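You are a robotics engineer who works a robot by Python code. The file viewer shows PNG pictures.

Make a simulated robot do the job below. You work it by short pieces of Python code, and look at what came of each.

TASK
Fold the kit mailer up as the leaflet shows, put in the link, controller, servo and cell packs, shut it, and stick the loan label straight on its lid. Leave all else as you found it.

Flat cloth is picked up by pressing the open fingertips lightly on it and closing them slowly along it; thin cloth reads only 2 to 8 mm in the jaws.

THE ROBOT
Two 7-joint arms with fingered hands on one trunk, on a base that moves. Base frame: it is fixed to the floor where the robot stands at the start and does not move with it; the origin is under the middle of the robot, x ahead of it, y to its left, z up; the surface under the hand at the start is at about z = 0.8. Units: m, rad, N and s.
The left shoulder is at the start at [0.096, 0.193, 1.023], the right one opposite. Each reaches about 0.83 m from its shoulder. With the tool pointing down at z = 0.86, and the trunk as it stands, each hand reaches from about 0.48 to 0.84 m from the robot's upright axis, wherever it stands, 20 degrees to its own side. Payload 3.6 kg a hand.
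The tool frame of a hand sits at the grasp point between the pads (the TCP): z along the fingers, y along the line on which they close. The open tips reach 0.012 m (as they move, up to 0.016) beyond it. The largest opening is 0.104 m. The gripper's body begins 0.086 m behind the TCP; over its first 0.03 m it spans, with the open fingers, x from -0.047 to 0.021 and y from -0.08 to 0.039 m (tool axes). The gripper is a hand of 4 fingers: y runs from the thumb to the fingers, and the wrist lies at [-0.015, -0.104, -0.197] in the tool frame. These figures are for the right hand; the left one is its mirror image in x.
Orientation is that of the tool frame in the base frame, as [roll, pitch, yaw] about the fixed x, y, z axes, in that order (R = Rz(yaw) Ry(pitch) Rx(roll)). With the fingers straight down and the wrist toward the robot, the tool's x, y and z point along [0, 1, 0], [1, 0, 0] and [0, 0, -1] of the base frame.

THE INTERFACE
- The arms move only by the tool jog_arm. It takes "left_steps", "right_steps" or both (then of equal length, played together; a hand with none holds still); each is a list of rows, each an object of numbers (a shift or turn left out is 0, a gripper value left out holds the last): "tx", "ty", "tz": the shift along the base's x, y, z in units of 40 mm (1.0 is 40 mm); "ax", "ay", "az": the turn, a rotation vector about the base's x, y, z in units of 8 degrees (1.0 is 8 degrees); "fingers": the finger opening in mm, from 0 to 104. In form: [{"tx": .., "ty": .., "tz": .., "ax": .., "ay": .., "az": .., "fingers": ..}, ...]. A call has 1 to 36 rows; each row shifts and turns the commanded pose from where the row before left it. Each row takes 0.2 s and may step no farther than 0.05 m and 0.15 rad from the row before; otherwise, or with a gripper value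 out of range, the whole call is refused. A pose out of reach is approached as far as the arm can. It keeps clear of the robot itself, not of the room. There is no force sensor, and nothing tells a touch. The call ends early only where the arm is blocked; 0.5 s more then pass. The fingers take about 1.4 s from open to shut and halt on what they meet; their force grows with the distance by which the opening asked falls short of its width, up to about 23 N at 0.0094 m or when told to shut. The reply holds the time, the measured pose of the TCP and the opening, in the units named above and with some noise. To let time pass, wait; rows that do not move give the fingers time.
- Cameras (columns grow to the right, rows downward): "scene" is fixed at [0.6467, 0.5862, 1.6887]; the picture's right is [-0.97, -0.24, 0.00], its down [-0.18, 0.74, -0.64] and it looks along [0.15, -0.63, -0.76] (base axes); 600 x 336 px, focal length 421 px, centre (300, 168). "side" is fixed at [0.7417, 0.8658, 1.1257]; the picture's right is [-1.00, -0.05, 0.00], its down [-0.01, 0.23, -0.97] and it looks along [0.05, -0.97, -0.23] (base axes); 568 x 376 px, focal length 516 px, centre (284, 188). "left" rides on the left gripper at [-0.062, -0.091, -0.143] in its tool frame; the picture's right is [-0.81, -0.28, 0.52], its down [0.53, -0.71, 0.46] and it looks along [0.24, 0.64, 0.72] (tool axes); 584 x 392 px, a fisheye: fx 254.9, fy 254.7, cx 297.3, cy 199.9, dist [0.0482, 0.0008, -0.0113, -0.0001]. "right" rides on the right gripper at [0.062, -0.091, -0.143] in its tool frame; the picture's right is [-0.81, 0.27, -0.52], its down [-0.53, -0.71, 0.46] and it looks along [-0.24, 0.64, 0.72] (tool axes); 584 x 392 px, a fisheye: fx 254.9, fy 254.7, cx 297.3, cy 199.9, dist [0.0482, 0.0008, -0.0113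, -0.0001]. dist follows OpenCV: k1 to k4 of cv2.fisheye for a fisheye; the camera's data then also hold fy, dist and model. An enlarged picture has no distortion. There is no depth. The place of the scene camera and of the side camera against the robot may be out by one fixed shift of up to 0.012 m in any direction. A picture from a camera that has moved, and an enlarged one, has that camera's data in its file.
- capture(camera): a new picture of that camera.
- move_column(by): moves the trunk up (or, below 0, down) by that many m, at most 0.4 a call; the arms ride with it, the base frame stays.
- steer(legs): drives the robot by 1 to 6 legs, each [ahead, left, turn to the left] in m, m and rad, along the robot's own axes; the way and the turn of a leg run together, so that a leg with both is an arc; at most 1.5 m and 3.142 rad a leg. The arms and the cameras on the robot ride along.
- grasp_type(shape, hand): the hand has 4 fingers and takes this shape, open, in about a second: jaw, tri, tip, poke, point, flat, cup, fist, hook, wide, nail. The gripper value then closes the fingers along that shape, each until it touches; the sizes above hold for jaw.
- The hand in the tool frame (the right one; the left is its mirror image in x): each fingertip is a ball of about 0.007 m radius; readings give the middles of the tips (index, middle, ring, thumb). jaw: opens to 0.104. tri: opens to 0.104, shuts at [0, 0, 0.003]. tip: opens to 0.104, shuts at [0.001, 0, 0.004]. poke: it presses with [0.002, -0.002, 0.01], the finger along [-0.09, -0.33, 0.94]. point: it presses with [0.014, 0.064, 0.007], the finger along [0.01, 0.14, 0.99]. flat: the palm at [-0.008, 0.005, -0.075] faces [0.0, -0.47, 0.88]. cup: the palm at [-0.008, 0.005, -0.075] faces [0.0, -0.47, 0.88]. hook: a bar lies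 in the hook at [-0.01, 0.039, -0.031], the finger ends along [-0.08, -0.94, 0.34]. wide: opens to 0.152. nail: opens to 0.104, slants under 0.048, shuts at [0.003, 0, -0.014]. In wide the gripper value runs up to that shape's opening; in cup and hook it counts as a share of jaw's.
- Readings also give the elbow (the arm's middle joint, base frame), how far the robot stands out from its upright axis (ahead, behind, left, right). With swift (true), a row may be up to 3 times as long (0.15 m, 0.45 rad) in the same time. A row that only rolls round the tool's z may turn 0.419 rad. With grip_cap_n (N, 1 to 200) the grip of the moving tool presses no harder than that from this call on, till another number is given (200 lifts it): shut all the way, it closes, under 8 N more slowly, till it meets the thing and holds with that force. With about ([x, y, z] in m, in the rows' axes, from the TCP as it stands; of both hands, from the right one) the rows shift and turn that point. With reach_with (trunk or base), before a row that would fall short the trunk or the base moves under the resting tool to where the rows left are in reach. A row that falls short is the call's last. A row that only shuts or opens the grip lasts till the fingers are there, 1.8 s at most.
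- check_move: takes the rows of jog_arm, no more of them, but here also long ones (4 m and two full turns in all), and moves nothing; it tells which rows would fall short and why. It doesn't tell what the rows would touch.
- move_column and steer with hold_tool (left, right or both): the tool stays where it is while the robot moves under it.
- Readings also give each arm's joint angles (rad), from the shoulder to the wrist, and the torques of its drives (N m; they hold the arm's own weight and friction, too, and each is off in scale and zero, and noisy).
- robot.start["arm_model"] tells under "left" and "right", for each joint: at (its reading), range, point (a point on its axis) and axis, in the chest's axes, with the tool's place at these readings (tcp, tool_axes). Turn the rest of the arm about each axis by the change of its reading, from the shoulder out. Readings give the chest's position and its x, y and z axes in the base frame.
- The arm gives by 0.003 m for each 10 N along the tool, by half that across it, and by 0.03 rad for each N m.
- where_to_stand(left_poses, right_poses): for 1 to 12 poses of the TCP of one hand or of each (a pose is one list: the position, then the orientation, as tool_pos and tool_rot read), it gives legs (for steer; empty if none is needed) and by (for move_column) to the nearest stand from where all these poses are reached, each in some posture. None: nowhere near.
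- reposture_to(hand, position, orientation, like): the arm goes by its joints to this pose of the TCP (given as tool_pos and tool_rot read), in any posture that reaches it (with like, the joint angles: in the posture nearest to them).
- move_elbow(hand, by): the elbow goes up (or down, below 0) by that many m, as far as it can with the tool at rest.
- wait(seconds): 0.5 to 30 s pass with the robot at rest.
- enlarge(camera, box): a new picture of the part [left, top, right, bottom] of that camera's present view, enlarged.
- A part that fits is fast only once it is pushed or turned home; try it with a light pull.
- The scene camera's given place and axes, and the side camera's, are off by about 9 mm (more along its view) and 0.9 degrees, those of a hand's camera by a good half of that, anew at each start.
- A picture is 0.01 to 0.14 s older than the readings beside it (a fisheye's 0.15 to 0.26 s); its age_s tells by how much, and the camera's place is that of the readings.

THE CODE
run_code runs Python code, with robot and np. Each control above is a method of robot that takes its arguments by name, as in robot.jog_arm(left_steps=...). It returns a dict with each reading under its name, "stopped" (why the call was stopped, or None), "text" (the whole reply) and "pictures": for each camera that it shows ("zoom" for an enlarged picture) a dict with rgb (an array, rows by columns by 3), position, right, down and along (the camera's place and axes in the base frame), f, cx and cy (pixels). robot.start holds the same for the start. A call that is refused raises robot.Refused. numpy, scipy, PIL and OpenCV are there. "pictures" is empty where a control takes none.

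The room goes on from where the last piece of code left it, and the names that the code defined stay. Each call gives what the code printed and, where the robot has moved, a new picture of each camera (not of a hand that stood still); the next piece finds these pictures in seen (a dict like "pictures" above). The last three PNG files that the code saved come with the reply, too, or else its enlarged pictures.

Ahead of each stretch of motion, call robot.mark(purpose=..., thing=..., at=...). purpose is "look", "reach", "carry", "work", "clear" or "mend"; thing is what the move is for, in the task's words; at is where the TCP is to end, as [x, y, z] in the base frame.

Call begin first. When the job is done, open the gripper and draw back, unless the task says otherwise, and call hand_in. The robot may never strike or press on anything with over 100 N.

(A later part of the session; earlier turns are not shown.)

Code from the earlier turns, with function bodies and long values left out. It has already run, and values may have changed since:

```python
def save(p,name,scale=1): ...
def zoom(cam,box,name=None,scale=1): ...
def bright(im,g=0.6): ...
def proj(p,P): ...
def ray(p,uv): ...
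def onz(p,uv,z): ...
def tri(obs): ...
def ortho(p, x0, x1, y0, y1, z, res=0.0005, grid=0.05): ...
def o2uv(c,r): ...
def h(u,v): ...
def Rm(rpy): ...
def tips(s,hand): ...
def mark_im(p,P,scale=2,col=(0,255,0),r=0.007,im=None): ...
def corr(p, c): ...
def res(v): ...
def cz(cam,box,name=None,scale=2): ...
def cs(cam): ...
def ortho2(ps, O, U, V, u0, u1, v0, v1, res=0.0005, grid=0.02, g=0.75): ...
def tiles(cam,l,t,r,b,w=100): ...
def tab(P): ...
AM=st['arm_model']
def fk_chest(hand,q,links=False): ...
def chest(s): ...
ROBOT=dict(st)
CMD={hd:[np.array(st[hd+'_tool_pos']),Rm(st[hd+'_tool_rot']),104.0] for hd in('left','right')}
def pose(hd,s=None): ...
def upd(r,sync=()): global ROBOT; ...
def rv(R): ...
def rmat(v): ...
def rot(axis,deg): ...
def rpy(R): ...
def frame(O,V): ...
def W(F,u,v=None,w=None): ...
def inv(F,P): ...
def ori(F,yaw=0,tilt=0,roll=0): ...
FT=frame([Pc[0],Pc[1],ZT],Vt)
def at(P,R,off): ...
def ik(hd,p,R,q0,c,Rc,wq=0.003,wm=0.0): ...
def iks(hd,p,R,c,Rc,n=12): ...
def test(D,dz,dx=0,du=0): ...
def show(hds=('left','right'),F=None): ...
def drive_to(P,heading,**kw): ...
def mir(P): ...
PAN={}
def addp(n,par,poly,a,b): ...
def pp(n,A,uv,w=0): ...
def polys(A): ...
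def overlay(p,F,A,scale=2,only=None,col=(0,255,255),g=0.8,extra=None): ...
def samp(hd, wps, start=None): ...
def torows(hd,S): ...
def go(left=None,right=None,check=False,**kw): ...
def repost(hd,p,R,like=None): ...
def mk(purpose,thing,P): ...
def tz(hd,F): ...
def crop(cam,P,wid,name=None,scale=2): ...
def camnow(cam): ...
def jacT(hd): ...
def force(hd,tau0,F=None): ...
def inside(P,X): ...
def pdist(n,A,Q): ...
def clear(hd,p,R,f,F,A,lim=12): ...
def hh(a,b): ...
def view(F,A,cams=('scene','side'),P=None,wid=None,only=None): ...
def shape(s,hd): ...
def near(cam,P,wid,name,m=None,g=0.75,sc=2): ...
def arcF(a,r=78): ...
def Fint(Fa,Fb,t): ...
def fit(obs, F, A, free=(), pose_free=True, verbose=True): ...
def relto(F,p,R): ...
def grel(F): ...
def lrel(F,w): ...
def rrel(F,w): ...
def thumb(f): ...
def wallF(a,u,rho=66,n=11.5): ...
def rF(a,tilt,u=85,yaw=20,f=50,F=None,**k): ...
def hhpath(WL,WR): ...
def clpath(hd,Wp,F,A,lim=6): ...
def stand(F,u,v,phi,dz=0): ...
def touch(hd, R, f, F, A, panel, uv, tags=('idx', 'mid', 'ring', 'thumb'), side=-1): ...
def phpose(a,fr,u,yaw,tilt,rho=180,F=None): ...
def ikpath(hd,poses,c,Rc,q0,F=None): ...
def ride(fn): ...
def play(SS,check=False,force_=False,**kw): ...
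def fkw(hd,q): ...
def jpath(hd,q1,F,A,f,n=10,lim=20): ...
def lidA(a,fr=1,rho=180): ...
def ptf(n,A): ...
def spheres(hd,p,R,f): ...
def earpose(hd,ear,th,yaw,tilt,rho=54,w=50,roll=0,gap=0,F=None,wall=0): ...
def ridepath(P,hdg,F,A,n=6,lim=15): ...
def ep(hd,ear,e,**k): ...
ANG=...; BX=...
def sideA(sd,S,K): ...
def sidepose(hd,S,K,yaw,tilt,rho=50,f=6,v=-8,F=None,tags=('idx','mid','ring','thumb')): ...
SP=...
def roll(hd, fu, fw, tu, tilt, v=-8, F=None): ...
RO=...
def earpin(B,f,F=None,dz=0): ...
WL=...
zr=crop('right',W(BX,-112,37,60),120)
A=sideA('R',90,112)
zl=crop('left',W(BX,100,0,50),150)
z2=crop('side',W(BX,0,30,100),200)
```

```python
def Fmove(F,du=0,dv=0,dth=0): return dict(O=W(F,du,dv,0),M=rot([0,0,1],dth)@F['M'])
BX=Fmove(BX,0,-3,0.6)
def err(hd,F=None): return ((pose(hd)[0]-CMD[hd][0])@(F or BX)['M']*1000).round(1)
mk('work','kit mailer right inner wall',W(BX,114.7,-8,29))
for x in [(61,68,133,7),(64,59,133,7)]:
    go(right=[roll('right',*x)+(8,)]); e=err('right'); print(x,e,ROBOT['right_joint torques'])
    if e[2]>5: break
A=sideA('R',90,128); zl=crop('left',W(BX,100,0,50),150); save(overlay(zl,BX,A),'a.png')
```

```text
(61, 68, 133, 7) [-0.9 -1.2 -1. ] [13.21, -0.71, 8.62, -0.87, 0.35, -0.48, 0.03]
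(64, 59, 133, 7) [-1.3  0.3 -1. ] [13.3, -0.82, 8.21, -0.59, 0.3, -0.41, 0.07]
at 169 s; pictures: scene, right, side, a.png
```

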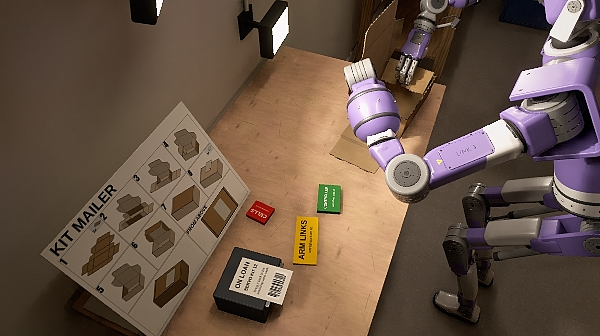

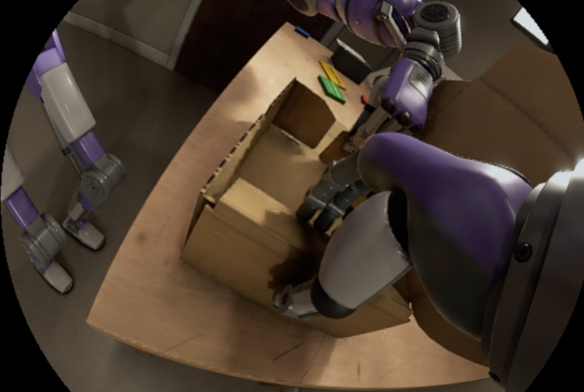

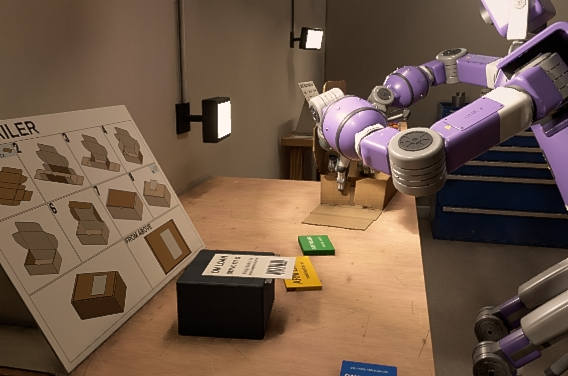

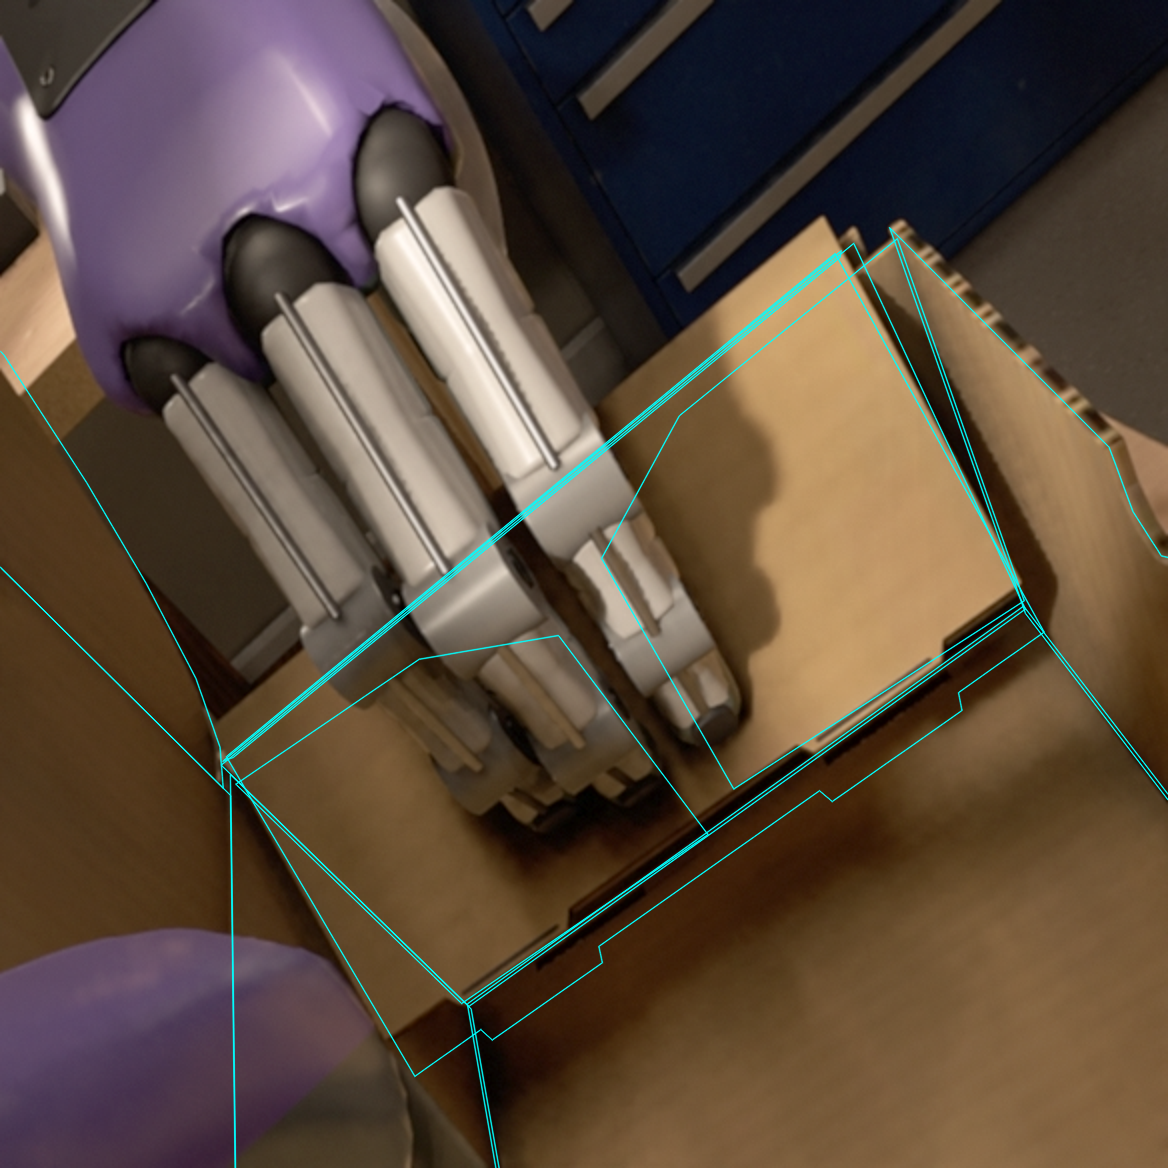

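```python
for x in [(71,53,131,7),(78,46,130.5,6),(86,40,130,5)]:
    go(right=[roll('right',*x)+(8,)]); e=err('right'); print(x,e,ROBOT['right_joint torques'],ROBOT['right_grip_width'],CMD['right'][2])
    if e[2]>5: break
print(tz('right',BX))
A=sideA('R',90,162); zl=crop('left',W(BX,100,0,40),130); save(overlay(zl,BX,A),'a.png')
```

```text
(71, 53, 131, 7) [-0.1 -0.1 -1.4] [13.17, -0.4, 8.09, 0.14, 0.43, -0.49, 0.11] 0.0459 45.4505895275309
(78, 46, 130.5, 6) [ 1.   0.5 -0.5] [12.58, -1.31, 7.98, 0.19, 0.56, -0.61, 0.07] 0.034 37.78918467708461
(86, 40, 130, 5) [ 1.4 -0.1  0.3] [12.54, -1.22, 7.32, 0.38, 0.38, -0.53, 0.06] 0.0292 29.168072851907283
[[ 90.4 -14.2  39.8]
 [ 88.4   2.4  40.8]
 [ 90.4  18.9  43.5]
 [126.1  -7.9  39.6]]
at 171 s; pictures: scene, right, side, a.png
```

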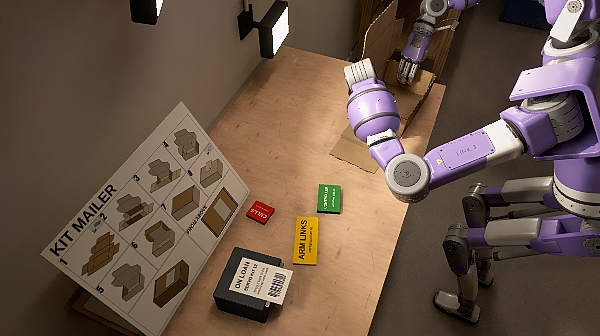

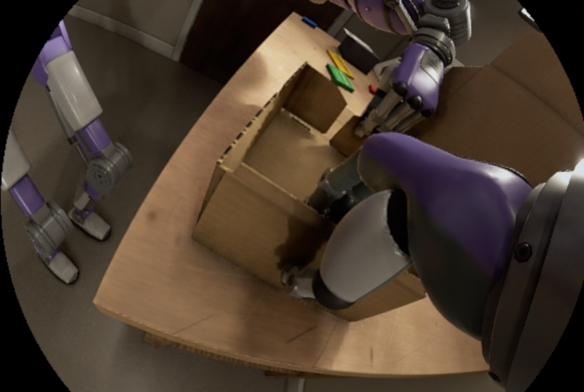

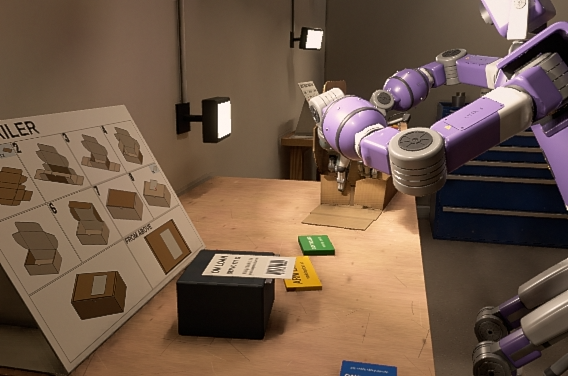

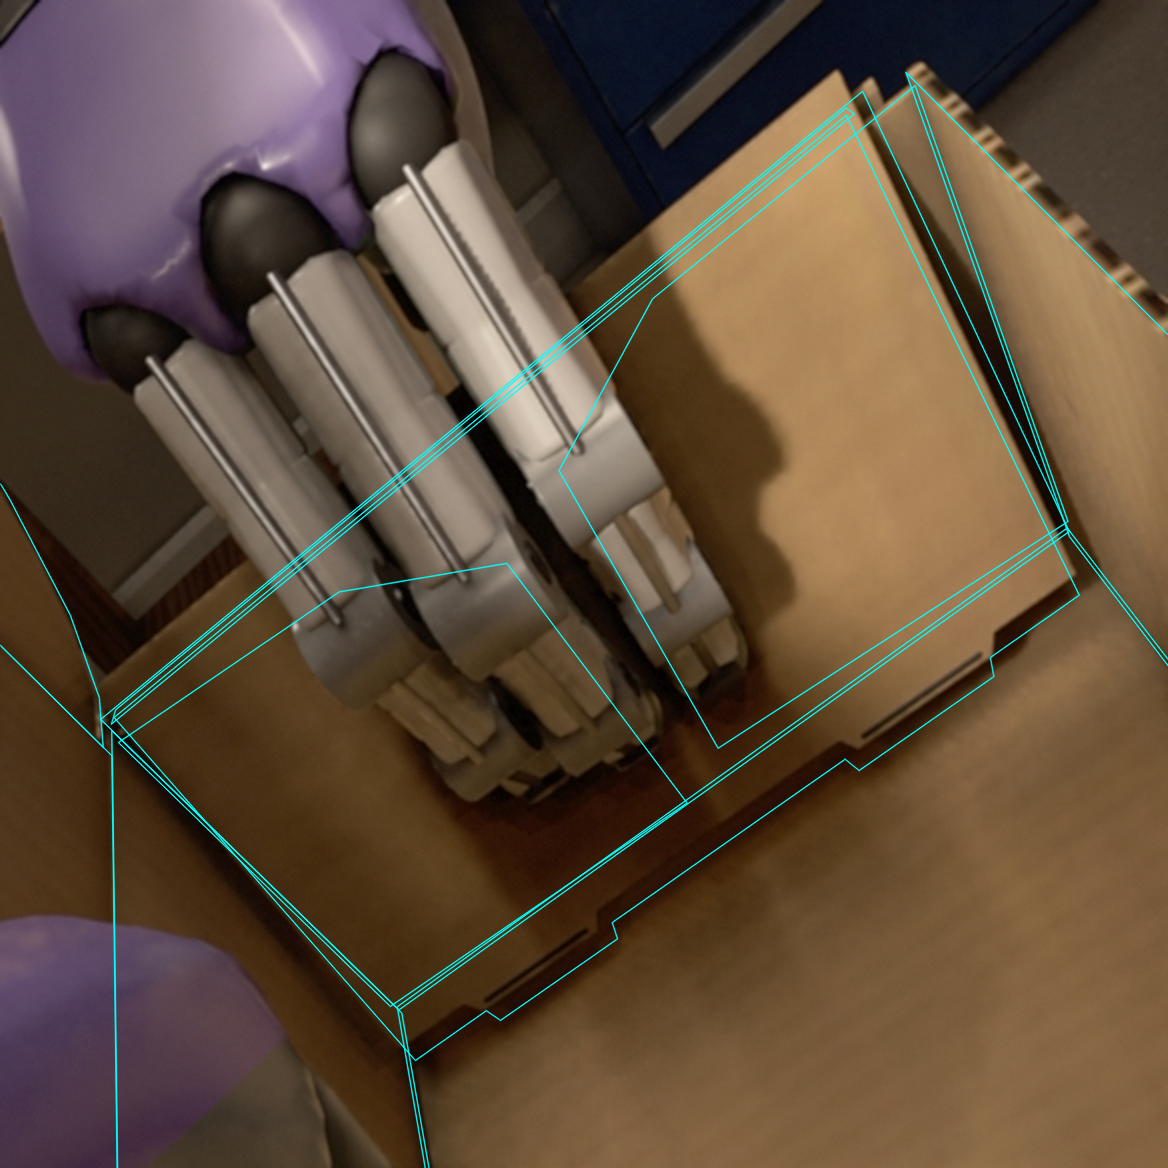

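```python
import inspect
show(F=BX); print(tz('right',BX))
z=near('scene',W(BX,0,30,40),170,'a.png')
z2=near('side',W(BX,0,30,40),200,'b.png')
r=robot.capture(camera='right'); p=r['pictures']['right']; save(p,'c.png',2)
for n in PAN: print(n,{k:(np.round(v,1).tolist() if isinstance(v,np.ndarray) else v) for k,v in PAN[n].items()})
```

```text
left pos [-110.    26.7   52.6] err [ 1.6 -0.5 -0.8] rerr [ 0.3 -0.  -0. ] grip 0.0 q [ 1.48  0.78 -0.84  1.79  1.57 -1.37 -0.68] elb [-397. -178.  175.]
right pos [109.7  -8.1  41.9] err [ 1.4 -0.1  0.3] rerr [-0.1  0.2 -0.1] grip 0.0292 q [ 2.38  0.89 -2.13  1.86 -0.81  0.68  2.02] elb [ 423. -180.  342.]
[[ 90.4 -14.2  39.8]
 [ 88.4   2.4  40.8]
 [ 90.4  18.9  43.5]
 [126.1  -7.9  39.6]]
base {'par': None, 'poly': [[-118.0, -77.0], [118.0, -77.0], [118.0, 77.0], [-118.0, 77.0]], 'a': [0.0, 0.0], 'b': [1.0, 0.0]}
F {'par': 'base', 'poly': [[-116.0, -77.0], [-116.0, -155.0], [-11.0, -155.0], [-8.0, -147.0], [0.0, -144.0], [8.0, -147.0], [11.0, -155.0], [116.0, -155.0], [116.0, -77.0]], 'a': [1.0, -77.0], 'b': [0.0, -77.0]}
B {'par': 'base', 'poly': [[-116.0, 77.0], [-116.0, 154.0], [116.0, 154.0], [116.0, 77.0]], 'a': [0.0, 77.0], 'b': [1.0, 77.0]}
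lid {'par': 'B', 'poly': [[-107.5, 154.0], [-107.5, 302.0], [107.5, 302.0], [107.5, 154.0]], 'a': [0.0, 154.0], 'b': [1.0, 154.0]}
tuck {'par': 'lid', 'poly': [[-103.0, 302.0], [-103.0, 352.0], [-97.0, 367.0], [-82.0, 374.0], [82.0, 374.0], [97.0, 367.0], [103.0, 352.0], [103.0, 302.0]], 'a': [0.0, 302.0], 'b': [1.0, 302.0]}
eFR {'par': 'F', 'poly': [[116.0, -80.0], [188.0, -80.0], [188.0, -137.0], [163.0, -150.0], [116.0, -153.0]], 'a': [116.0, 1.0], 'b': [116.0, 0.0]}
eBR {'par': 'B', 'poly': [[116.0, 80.0], [188.0, 80.0], [188.0, 136.0], [163.0, 149.0], [116.0, 152.0]], 'a': [116.0, 1.0], 'b': [116.0, 0.0]}
SR {'par': 'base', 'poly': [[118.0, -77.0], [197.0, -77.0], [197.0, 77.0], [118.0, 77.0]], 'a': [118.0, 1.0], 'b': [118.0, 0.0]}
TR {'par': 'SR', 'poly': [[197.0, -74.0], [203.5, -74.0], [203.5, 74.0], [197.0, 74.0]], 'a': [197.0, 1.0], 'b': [197.0, 0.0]}
IR {'par': 'TR', 'poly': [[203.5, -73.0], [280.0, -71.0], [280.0, -54.0], [283.0, -53.0], [283.0, -26.0], [280.0, -25.0], [280.0, 25.0], [283.0, 26.0], [283.0, 53.0], [280.0, 54.0], [280.0, 71.0], [203.5, 73.0]], 'a': [203.5, 1.0], 'b': [203.5, 0.0]}
dR {'par': 'lid', 'poly': [[107.5, 156.0], [120.0, 158.0], [135.0, 166.0], [150.0, 181.0], [163.0, 198.0], [176.0, 220.0], [176.0, 272.0], [107.5, 296.0]], 'a': [107.5, 1.0], 'b': [107.5, 0.0]}
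eFL {'par': 'F', 'poly': [[-116.0, -80.0], [-188.0, -80.0], [-188.0, -137.0], [-163.0, -150.0], [-116.0, -153.0]], 'a': [-116.0, -1.0], 'b': [-116.0, 0.0]}
eBL {'par': 'B', 'poly': [[-116.0, 80.0], [-188.0, 80.0], [-188.0, 136.0], [-163.0, 149.0], [-116.0, 152.0]], 'a': [-116.0, -1.0], 'b': [-116.0, 0.0]}
SL {'par': 'base', 'poly': [[-118.0, -77.0], [-197.0, -77.0], [-197.0, 77.0], [-118.0, 77.0]], 'a': [-118.0, -1.0], 'b': [-118.0, 0.0]}
TL {'par': 'SL', 'poly': [[-197.0, -74.0], [-203.5, -74.0], [-203.5, 74.0], [-197.0, 74.0]], 'a': [-197.0, -1.0], 'b': [-197.0, 0.0]}
IL {'par': 'TL', 'poly': [[-203.5, -73.0], [-280.0, -71.0], [-280.0, -54.0], [-283.0, -53.0], [-283.0, -26.0], [-280.0, -25.0], [-280.0, 25.0], [-283.0, 26.0], [-283.0, 53.0], [-280.0, 54.0], [-280.0, 71.0], [-203.5, 73.0]], 'a': [-203.5, -1.0], 'b': [-203.5, 0.0]}
dL {'par': 'lid', 'poly': [[-107.5, 156.0], [-120.0, 158.0], [-135.0, 166.0], [-150.0, 181.0], [-163.0, 198.0], [-176.0, 220.0], [-176.0, 272.0], [-107.5, 296.0]], 'a': [-107.5, -1.0], 'b': [-107.5, 0.0]}
at 171 s; pictures: a.png, b.png, c.png
```

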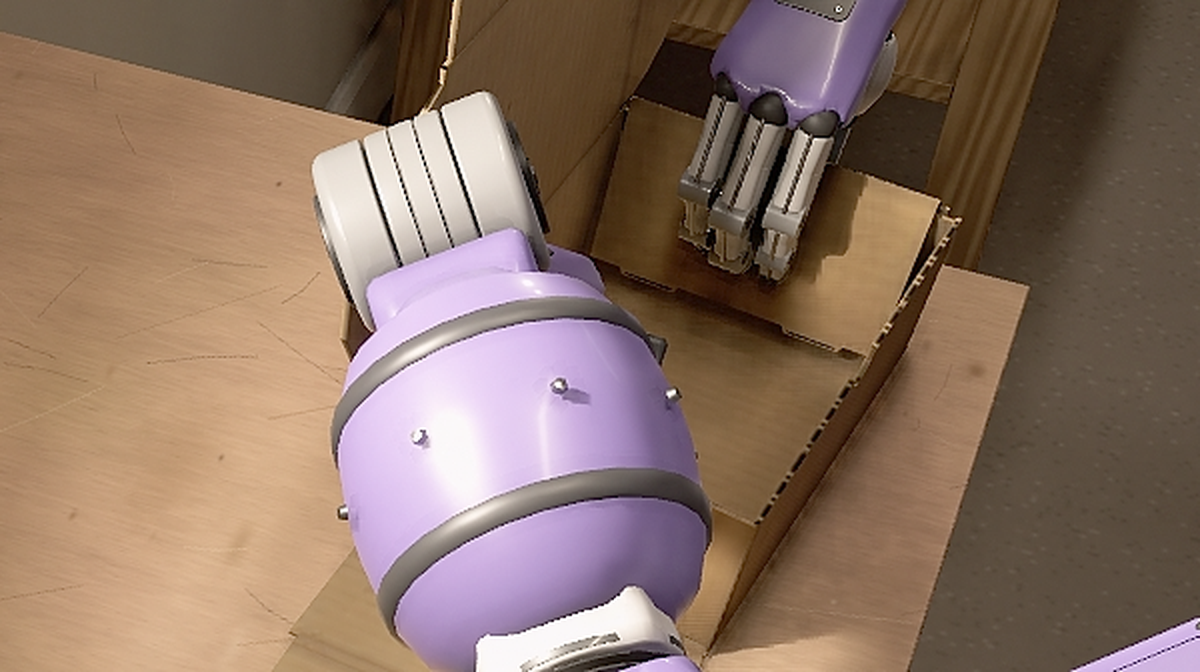

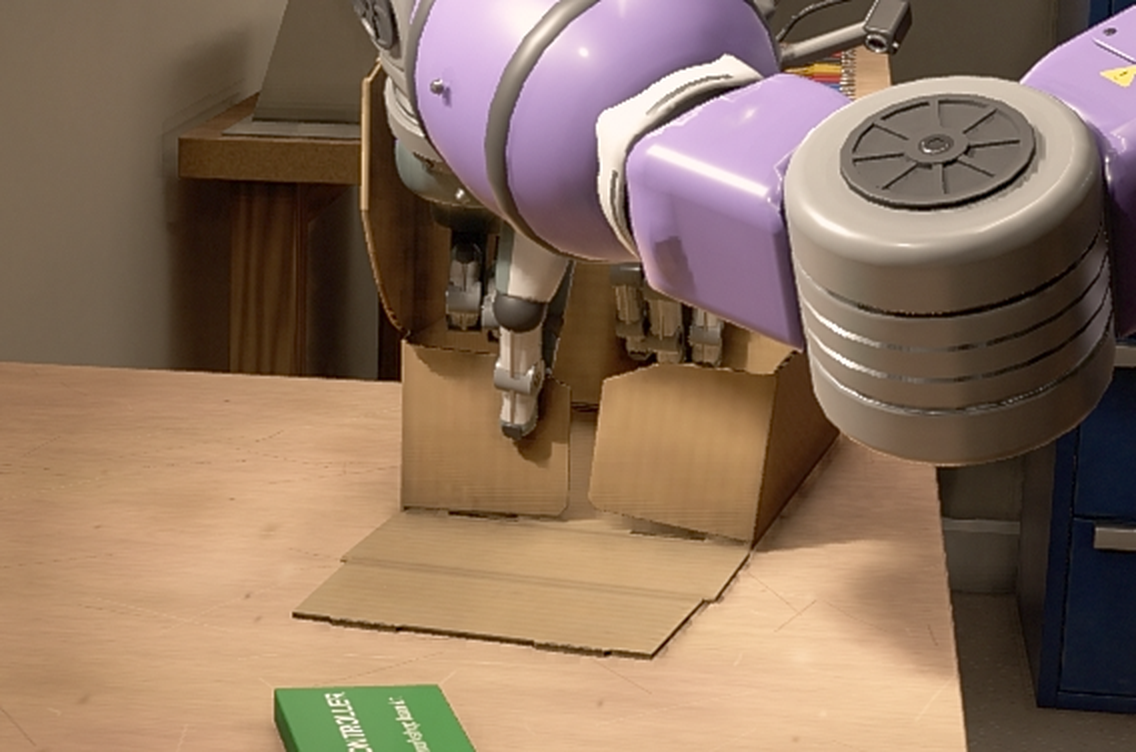

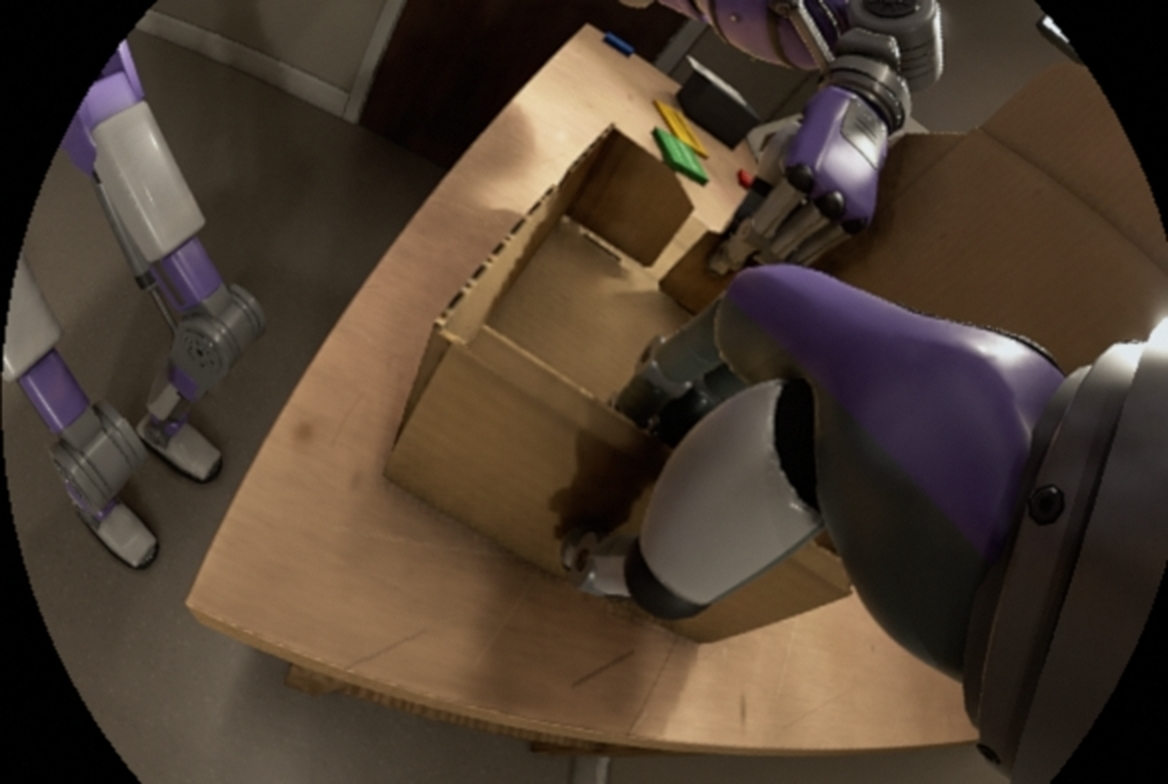

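```python
w1=roll('right',94,31,129,3)
mk('work','right side wall of the kit mailer',w1[0])
go(right=[(*w1,4,3)])
show(F=BX); print(tz('right',BX))
z=near('scene',W(BX,100,0,20),75,'a.png')
z2=near('side',W(BX,100,0,20),60,'b.png')
```

```text
left pos [-110.    26.6   52.6] err [ 1.6 -0.6 -0.8] rerr [ 0.3 -0.  -0. ] grip 0.0 q [ 1.48  0.78 -0.84  1.79  1.57 -1.37 -0.68] elb [-397. -178.  175.]
right pos [112.9  -8.7  35.6] err [ 1.2 -0.7  2. ] rerr [-0.1  0.2 -0.2] grip 0.0216 q [ 2.39  0.88 -2.16  1.86 -0.84  0.68  2.05] elb [ 417. -178.  342.]
[[ 98.5 -13.7  34.5]
 [ 97.1   1.9  33.8]
 [ 93.2  18.2  38.3]
 [125.   -8.3  34.4]]
at 172 s; pictures: scene, right, side, a.png, b.png
```

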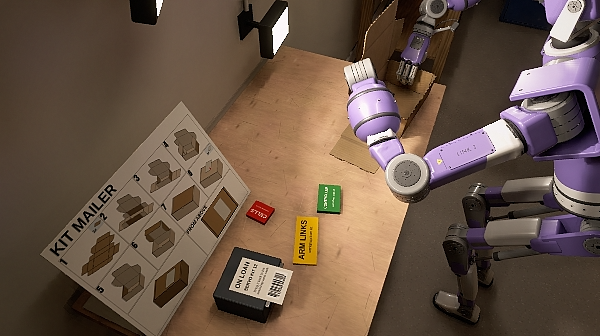

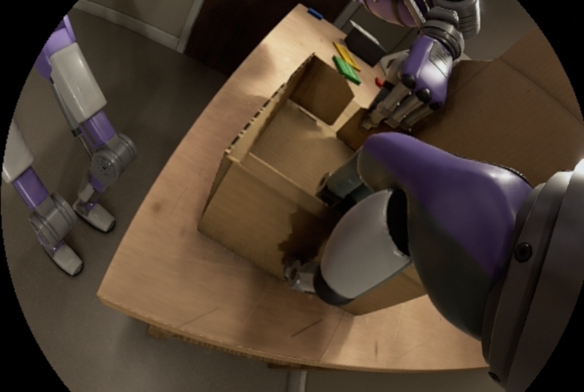

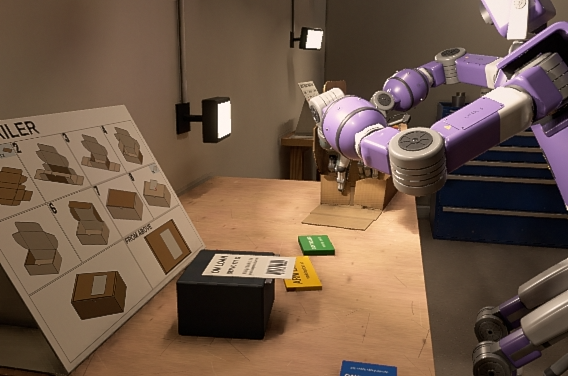

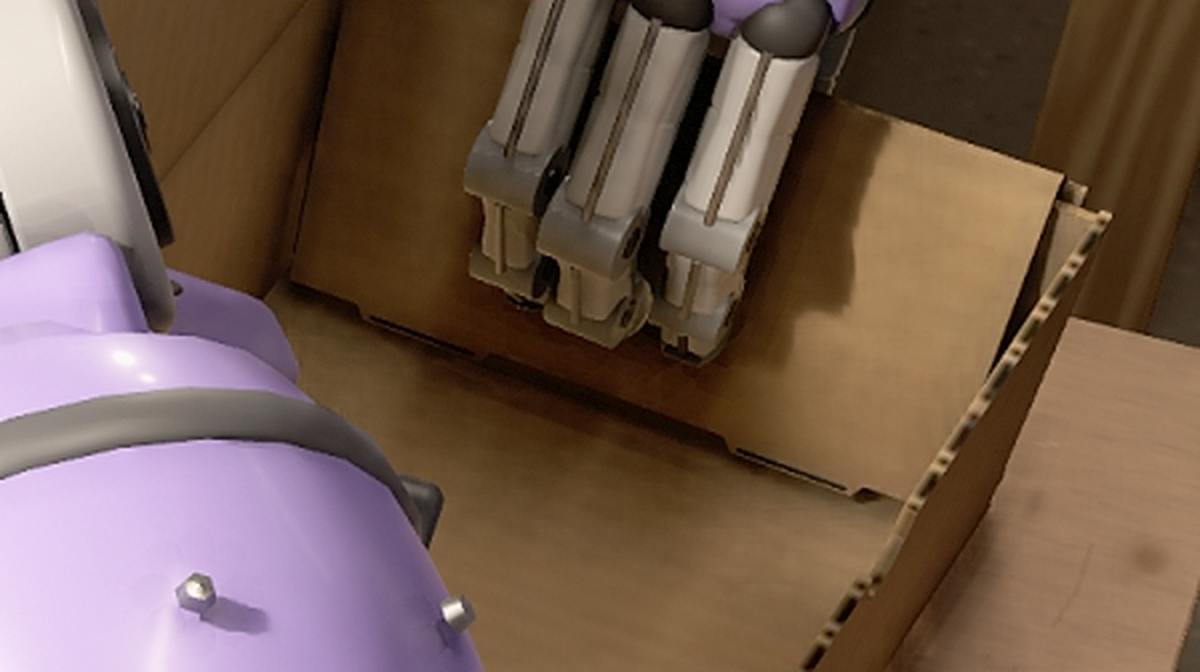

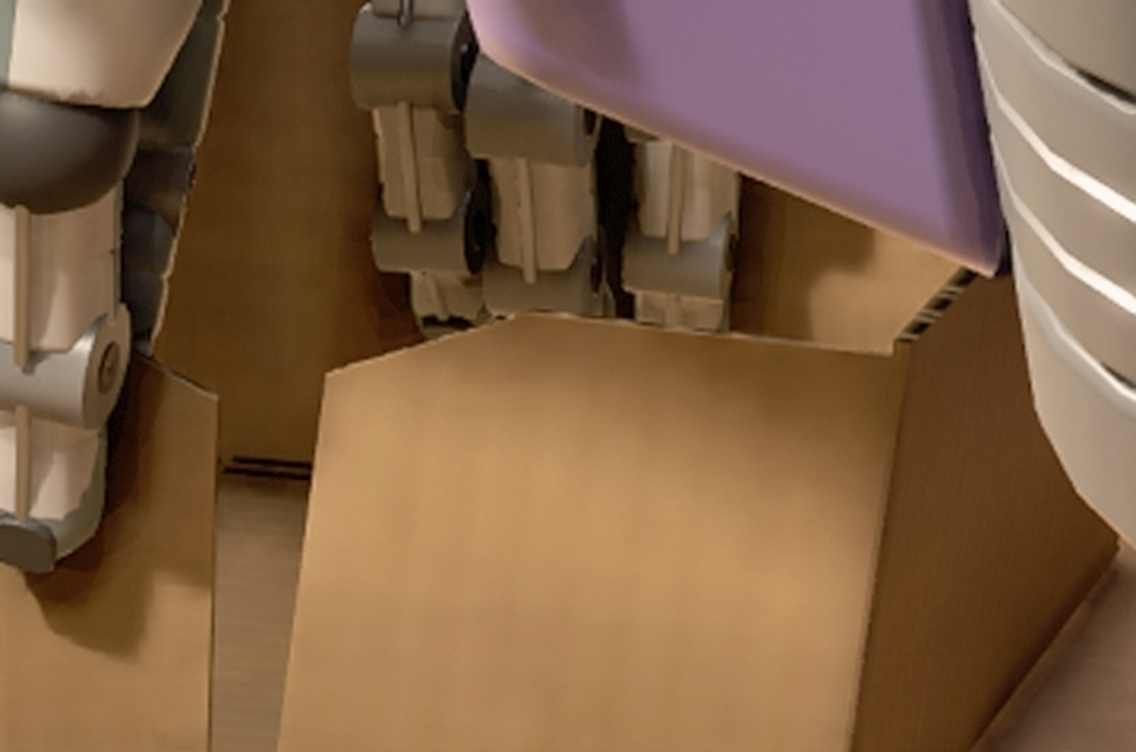

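```python
w2=(W(BX,114,-8,31),ori(BX,90,0),0)
mk('work','right side wall of the kit mailer',w2[0])
go(right=[(w2[0],w2[1],4,2,1.5),(w2[0],w2[1],0,2,2)])
show(F=BX); print(tz('right',BX))
z=near('scene',W(BX,100,0,20),75,'a.png')
z2=near('side',W(BX,100,0,20),60,'b.png')
```

```text
left pos [-110.3   27.1   52. ] err [ 1.4 -0.1 -1.4] rerr [ 0.3 -0.  -0. ] grip 0.0 q [ 1.48  0.78 -0.84  1.79  1.57 -1.37 -0.68] elb [-397. -178.  175.]
right pos [113.3  -8.9  32.8] err [-0.7 -0.9  1.8] rerr [-0.3  0.4 -0.1] grip 0.0131 q [ 2.42  0.84 -2.19  1.87 -0.88  0.68  2.1 ] elb [ 410. -171.  348.]
[[102.9 -14.   29.6]
 [101.8   1.9  31.1]
 [ 99.8  17.7  33.6]
 [121.6  -9.3  31.6]]
at 173 s; pictures: scene, right, side, a.png, b.png
```

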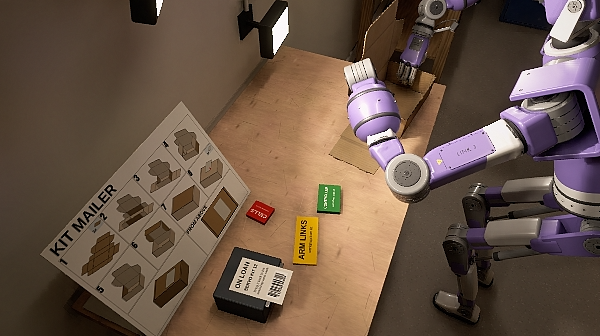

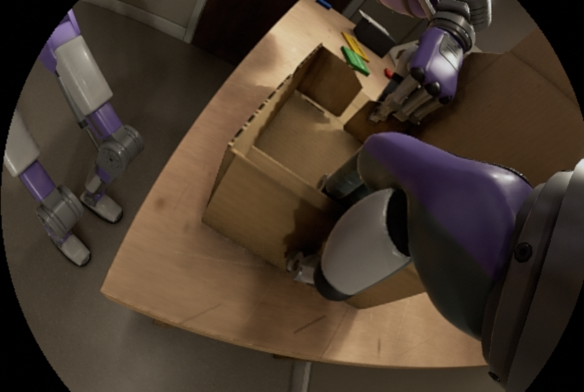

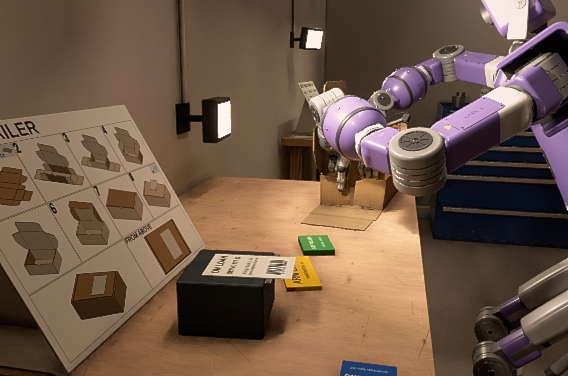

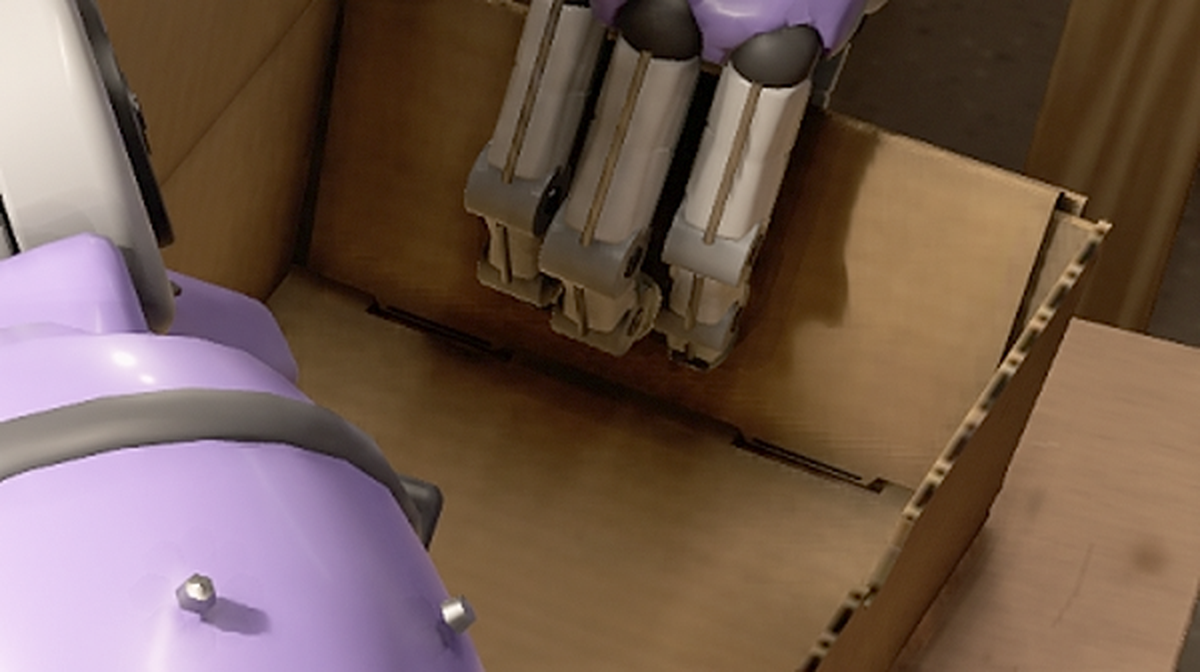

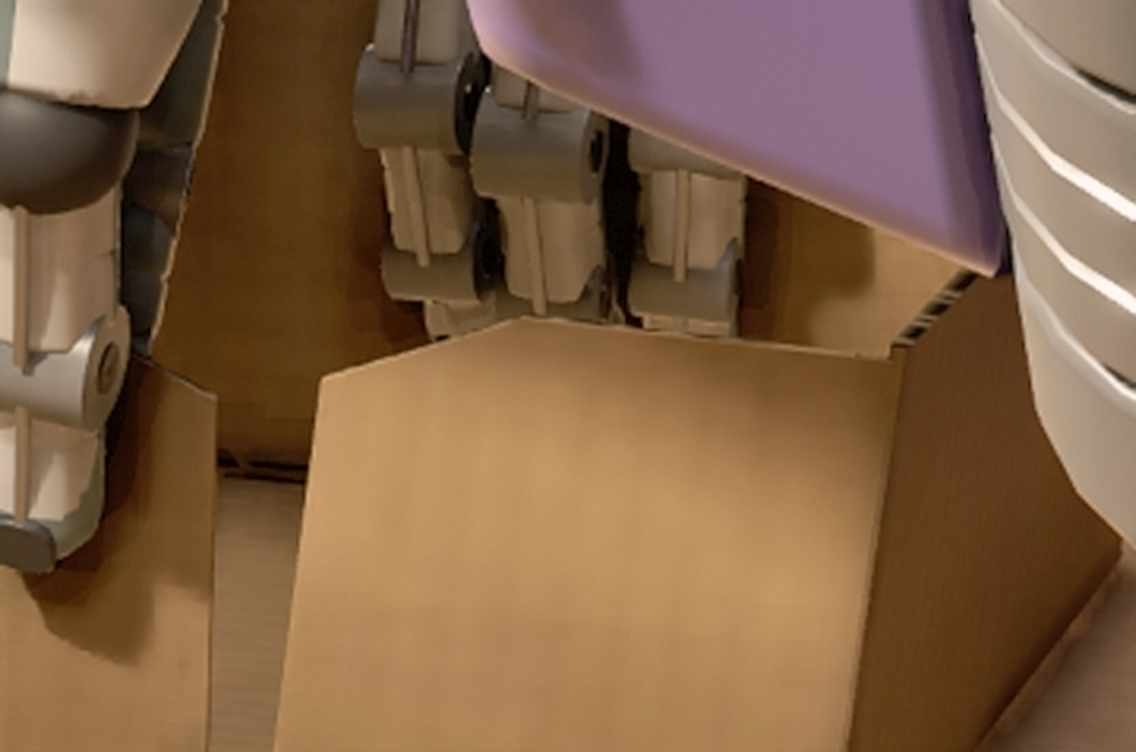

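```python
z=near('scene',W(BX,112,-40,2),30,'a.png',m=[W(BX,u,v,0) for u in(110,114) for v in(-24,-55)],g=0.6)
z2=near('scene',W(BX,112,40,2),30,'b.png',m=[W(BX,u,v,0) for u in(110,114) for v in(24,55)],g=0.6)
r=robot.capture(camera='left'); p=r['pictures']['left']; save(bright(p['rgb'],0.7),'c.png',2)
```

```text
at 173 s; pictures: a.png, b.png, c.png
```

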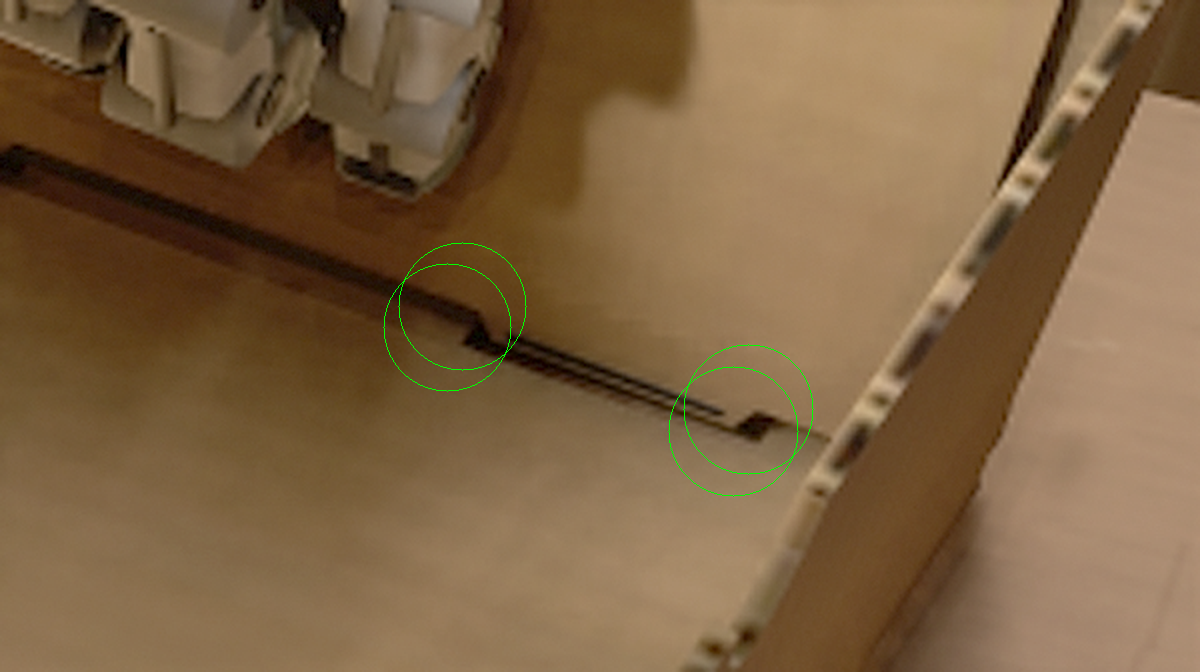

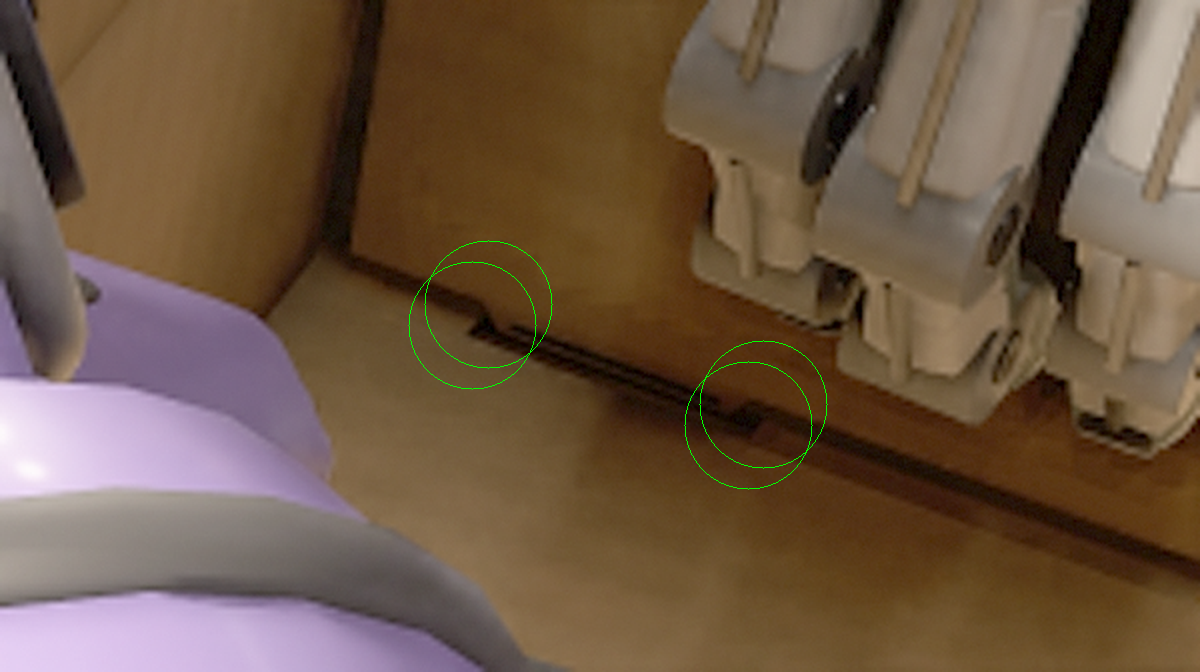

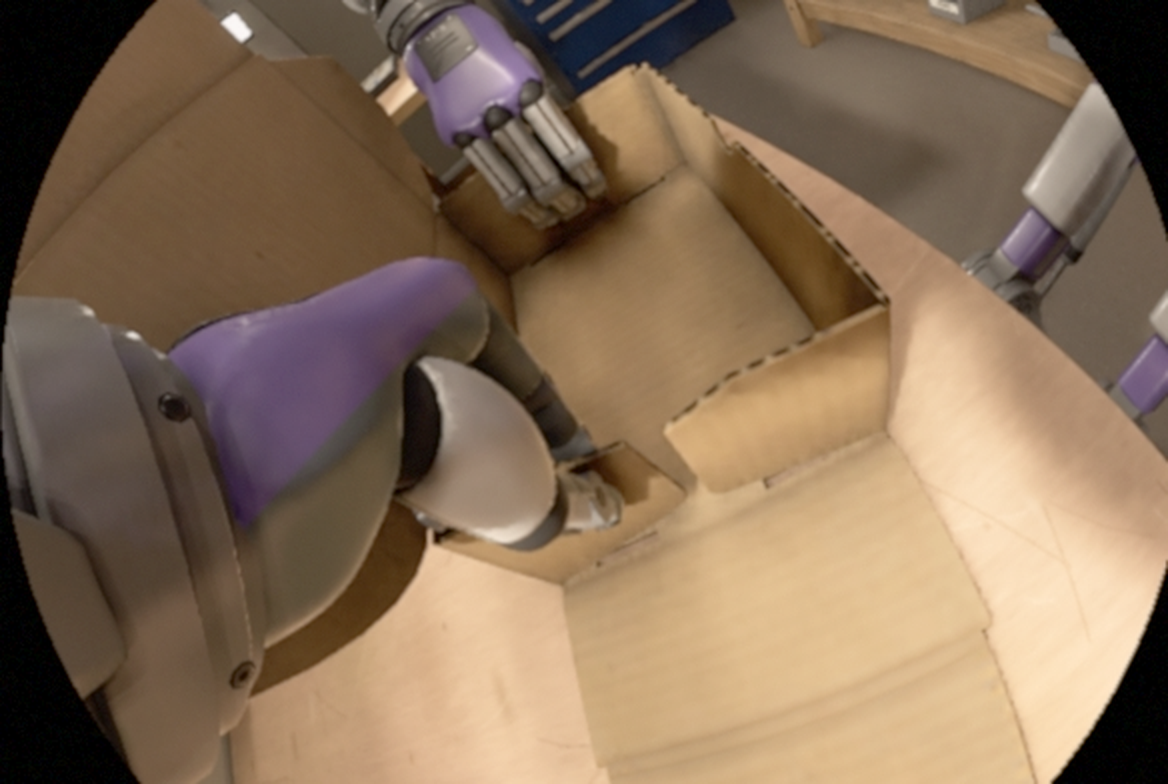

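```python
print(np.array(AM['right']['range']).round(2).tolist()); print(np.array(AM['left']['range']).round(2).tolist())
def Fyaw(F,piv,deg,du=0,dv=0):
    P=W(F,piv[0],piv[1],0); Rz=rot([0,0,1],deg); return dict(O=P+Rz@(F['O']-P)+F['M']@[du/1000,dv/1000,0],M=Rz@F['M'])
def fpin(F,f=0,dz=0,u=10,yaw=0,tilt=0): return (W(F,u,-78.5,50+dz),ori(F,yaw,tilt),f)
BY=Fyaw(BX,(10,-78),35)
print(inv(FT,W(BY,[[-118,-77,0],[-283,-71,0],[-283,0,0],[-283,71,0],[118,-77,0],[118,77,0]])).round())
for st in [(0,-470,0),(0,-560,0),(-60,-570,0)]:
    c,Rc,P,hdg=stand(BX,*st,dz=0); print('stand',st,c.round(3),chest(ROBOT)[0])
    for F in(BX,BY):
        p,R,f=fpin(F); print(' R',[(q.round(2).tolist(),inv(BX,el).round().tolist()) for q,e,el in iks('right',p,R,c,Rc,8)])
    p,R,A=sidepose('left',*SP[0],v=-20,F=BY); print(' L',[(q.round(2).tolist(),inv(BX,el).round().tolist()) for q,e,el in iks('left',p,R,c,Rc,8)])
    p,R,f=roll('left',94,31,129,3,F=BY); print(' L2',[(q.round(2).tolist(),inv(BX,el).round().tolist()) for q,e,el in iks('left',p,R,c,Rc,8)])
```

```text
[[-1.15, 2.97], [-0.4, 2.57], [-2.57, 2.57], [0.03, 2.51], [-2.86, 2.86], [-2.01, 2.01], [-3.0, 3.0]]
[[-1.15, 2.97], [-0.4, 2.57], [-2.57, 2.57], [0.03, 2.51], [-2.86, 2.86], [-2.01, 2.01], [-3.0, 3.0]]
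[[-293.    4.    2.]
 [-444.  -63.    2.]
 [-475.    1.    2.]
 [-507.   65.    2.]
 [ -81.  108.    2.]
 [-149.  247.    2.]]
stand (0, -470, 0) [ 0.226 -0.343  1.11 ] [ 0.2263 -0.34    1.1156]
 R [([2.3, 0.38, -1.92, 2.41, -2.26, 1.58, -1.03], [284.0, -90.0, 337.0]), ([2.2, 0.41, -1.83, 2.41, 0.84, -1.66, 2.04], [293.0, -90.0, 307.0]), ([0.67, -0.29, -0.62, 2.41, 2.56, 2.01, -2.97], [88.0, -334.0, 8.0])]
 R [([-0.79, 2.51, 1.15, 2.44, -2.38, 1.08, -1.68], [354.0, -122.0, 342.0]), ([1.99, 0.7, -1.64, 2.44, -2.37, 1.3, -1.91], [371.0, -133.0, 259.0]), ([1.87, 0.7, -1.51, 2.44, 0.76, -1.37, 1.15], [371.0, -139.0, 230.0])]
 L [([-0.5, 1.03, -0.01, 1.92, -2.75, -0.98, -2.97], [-461.0, -514.0, 197.0]), ([0.01, 1.43, -0.83, 1.92, 0.86, 1.25, -0.23], [-498.0, -406.0, 233.0]), ([-0.45, 0.71, 0.21, 1.92, -0.08, 0.93, 0.6], [-400.0, -571.0, 154.0]), ([2.94, 1.75, 2.55, 1.92, 0.81, 1.21, -0.2], [-497.0, -420.0, 230.0]), ([-0.16, 0.09, 0.64, 1.92, 2.24, -1.29, -1.83], [-237.0, -575.0, 52.0])]
 L2 [([-0.14, 2.53, 0.11, 2.46, 2.6, 0.3, -0.82], [-368.0, -197.0, 475.0]), ([0.69, 0.61, -0.11, 2.46, -2.11, 1.61, 2.98], [-369.0, -327.0, 47.0]), ([-0.4, 2.04, 0.56, 2.46, 0.91, -0.45, 0.67], [-464.0, -246.0, 366.0])]
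stand (0, -560, 0) [ 0.141 -0.315  1.11 ] [ 0.2263 -0.34    1.1156]
 R [([1.23, 0.19, -0.8, 2.13, 0.16, -1.99, 0.87], [232.0, -272.0, 65.0]), ([2.08, 0.49, -1.68, 2.13, 0.8, -1.55, 1.69], [313.0, -189.0, 277.0]), ([0.96, -0.16, -0.51, 2.13, 2.86, 1.96, -2.78], [130.0, -337.0, 26.0])]
 R [([-0.78, 2.53, 1.14, 2.12, -2.21, 0.88, -1.95], [349.0, -210.0, 346.0]), ([1.83, 0.67, -1.4, 2.12, 0.87, -1.24, 0.87], [363.0, -225.0, 223.0]), ([-0.8, 2.53, 1.17, 2.12, 0.93, -0.89, 1.18], [351.0, -210.0, 341.0])]
 L [([-0.01, 1.23, -0.41, 1.84, 0.67, 0.92, 0.09], [-482.0, -519.0, 187.0]), ([-0.1, 1.12, -0.24, 1.84, -2.63, -0.86, -2.93], [-471.0, -542.0, 170.0]), ([0.09, 0.15, 0.56, 1.84, 2.11, -1.18, -1.71], [-255.0, -597.0, 16.0])]
 L2 [([2.22, 1.09, -1.92, 2.13, -1.78, 0.62, -3.0], [-457.0, -309.0, 302.0]), ([0.98, 0.63, -0.3, 2.12, -2.07, 1.51, 2.91], [-370.0, -349.0, 74.0])]
stand (-60, -570, 0) [ 0.149 -0.255  1.11 ] [ 0.2263 -0.34    1.1156]
 R [([2.0, 0.7, -1.6, 2.19, 0.77, -1.5, 1.53], [310.0, -232.0, 261.0]), ([-0.78, 2.51, 1.14, 2.19, 0.86, -1.27, 1.75], [295.0, -223.0, 345.0])]
 R [([2.0, 0.86, -1.58, 2.14, -2.17, 1.03, -2.33], [350.0, -264.0, 266.0]), ([-0.67, 2.38, 0.99, 2.14, -2.16, 0.73, -2.07], [330.0, -252.0, 363.0]), ([1.0, 0.06, -0.21, 2.14, -2.74, 1.9, 3.0], [145.0, -332.0, 27.0]), ([-0.7, 2.37, 1.03, 2.14, 0.98, -0.75, 1.05], [332.0, -253.0, 356.0])]
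 L [([0.05, 1.06, -0.4, 1.94, 0.57, 0.7, 0.06], [-519.0, -545.0, 144.0]), ([0.01, 0.99, -0.31, 1.94, -2.7, -0.66, -2.97], [-509.0, -559.0, 133.0]), ([0.32, 1.22, -0.8, 1.94, 0.87, 0.84, -0.17], [-539.0, -499.0, 172.0])]
 L2 [([1.59, 0.88, -1.16, 2.09, 1.14, -1.02, 0.18], [-477.0, -295.0, 194.0]), ([1.04, 0.41, -0.37, 2.09, -2.26, 1.61, 2.95], [-367.0, -332.0, 51.0])]
at 173 s; pictures: none, as the robot has not moved
```

```python
mk('clear','right side wall of the kit mailer',W(BX,114,-8,40))
go(right=[(W(BX,113,-8,32),None,20,5),(W(BX,112,-8,42),None,40,5)])
show(F=BX); print(tz('right',BX))
z=near('scene',W(BX,100,0,20),75,'a.png')
z2=near('scene',W(BX,112,-40,2),30,'b.png',g=0.6)
```

```text
left pos [-109.9   27.    51.8] err [ 1.7 -0.2 -1.6] rerr [ 0.2 -0.  -0.1] grip 0.0 q [ 1.48  0.78 -0.84  1.79  1.57 -1.37 -0.68] elb [-397. -178.  175.]
right pos [110.8  -9.2  40.4] err [-1.2 -1.2 -1.6] rerr [-0.2  0.4  0. ] grip 0.0421 q [ 2.44  0.84 -2.19  1.87 -0.88  0.69  2.12] elb [ 412. -170.  354.]
[[ 81.4 -15.6  37. ]
 [ 80.9   1.9  37. ]
 [ 84.   17.4  40.6]
 [141.5  -9.   37.8]]
at 175 s; pictures: scene, right, side, a.png, b.png
```

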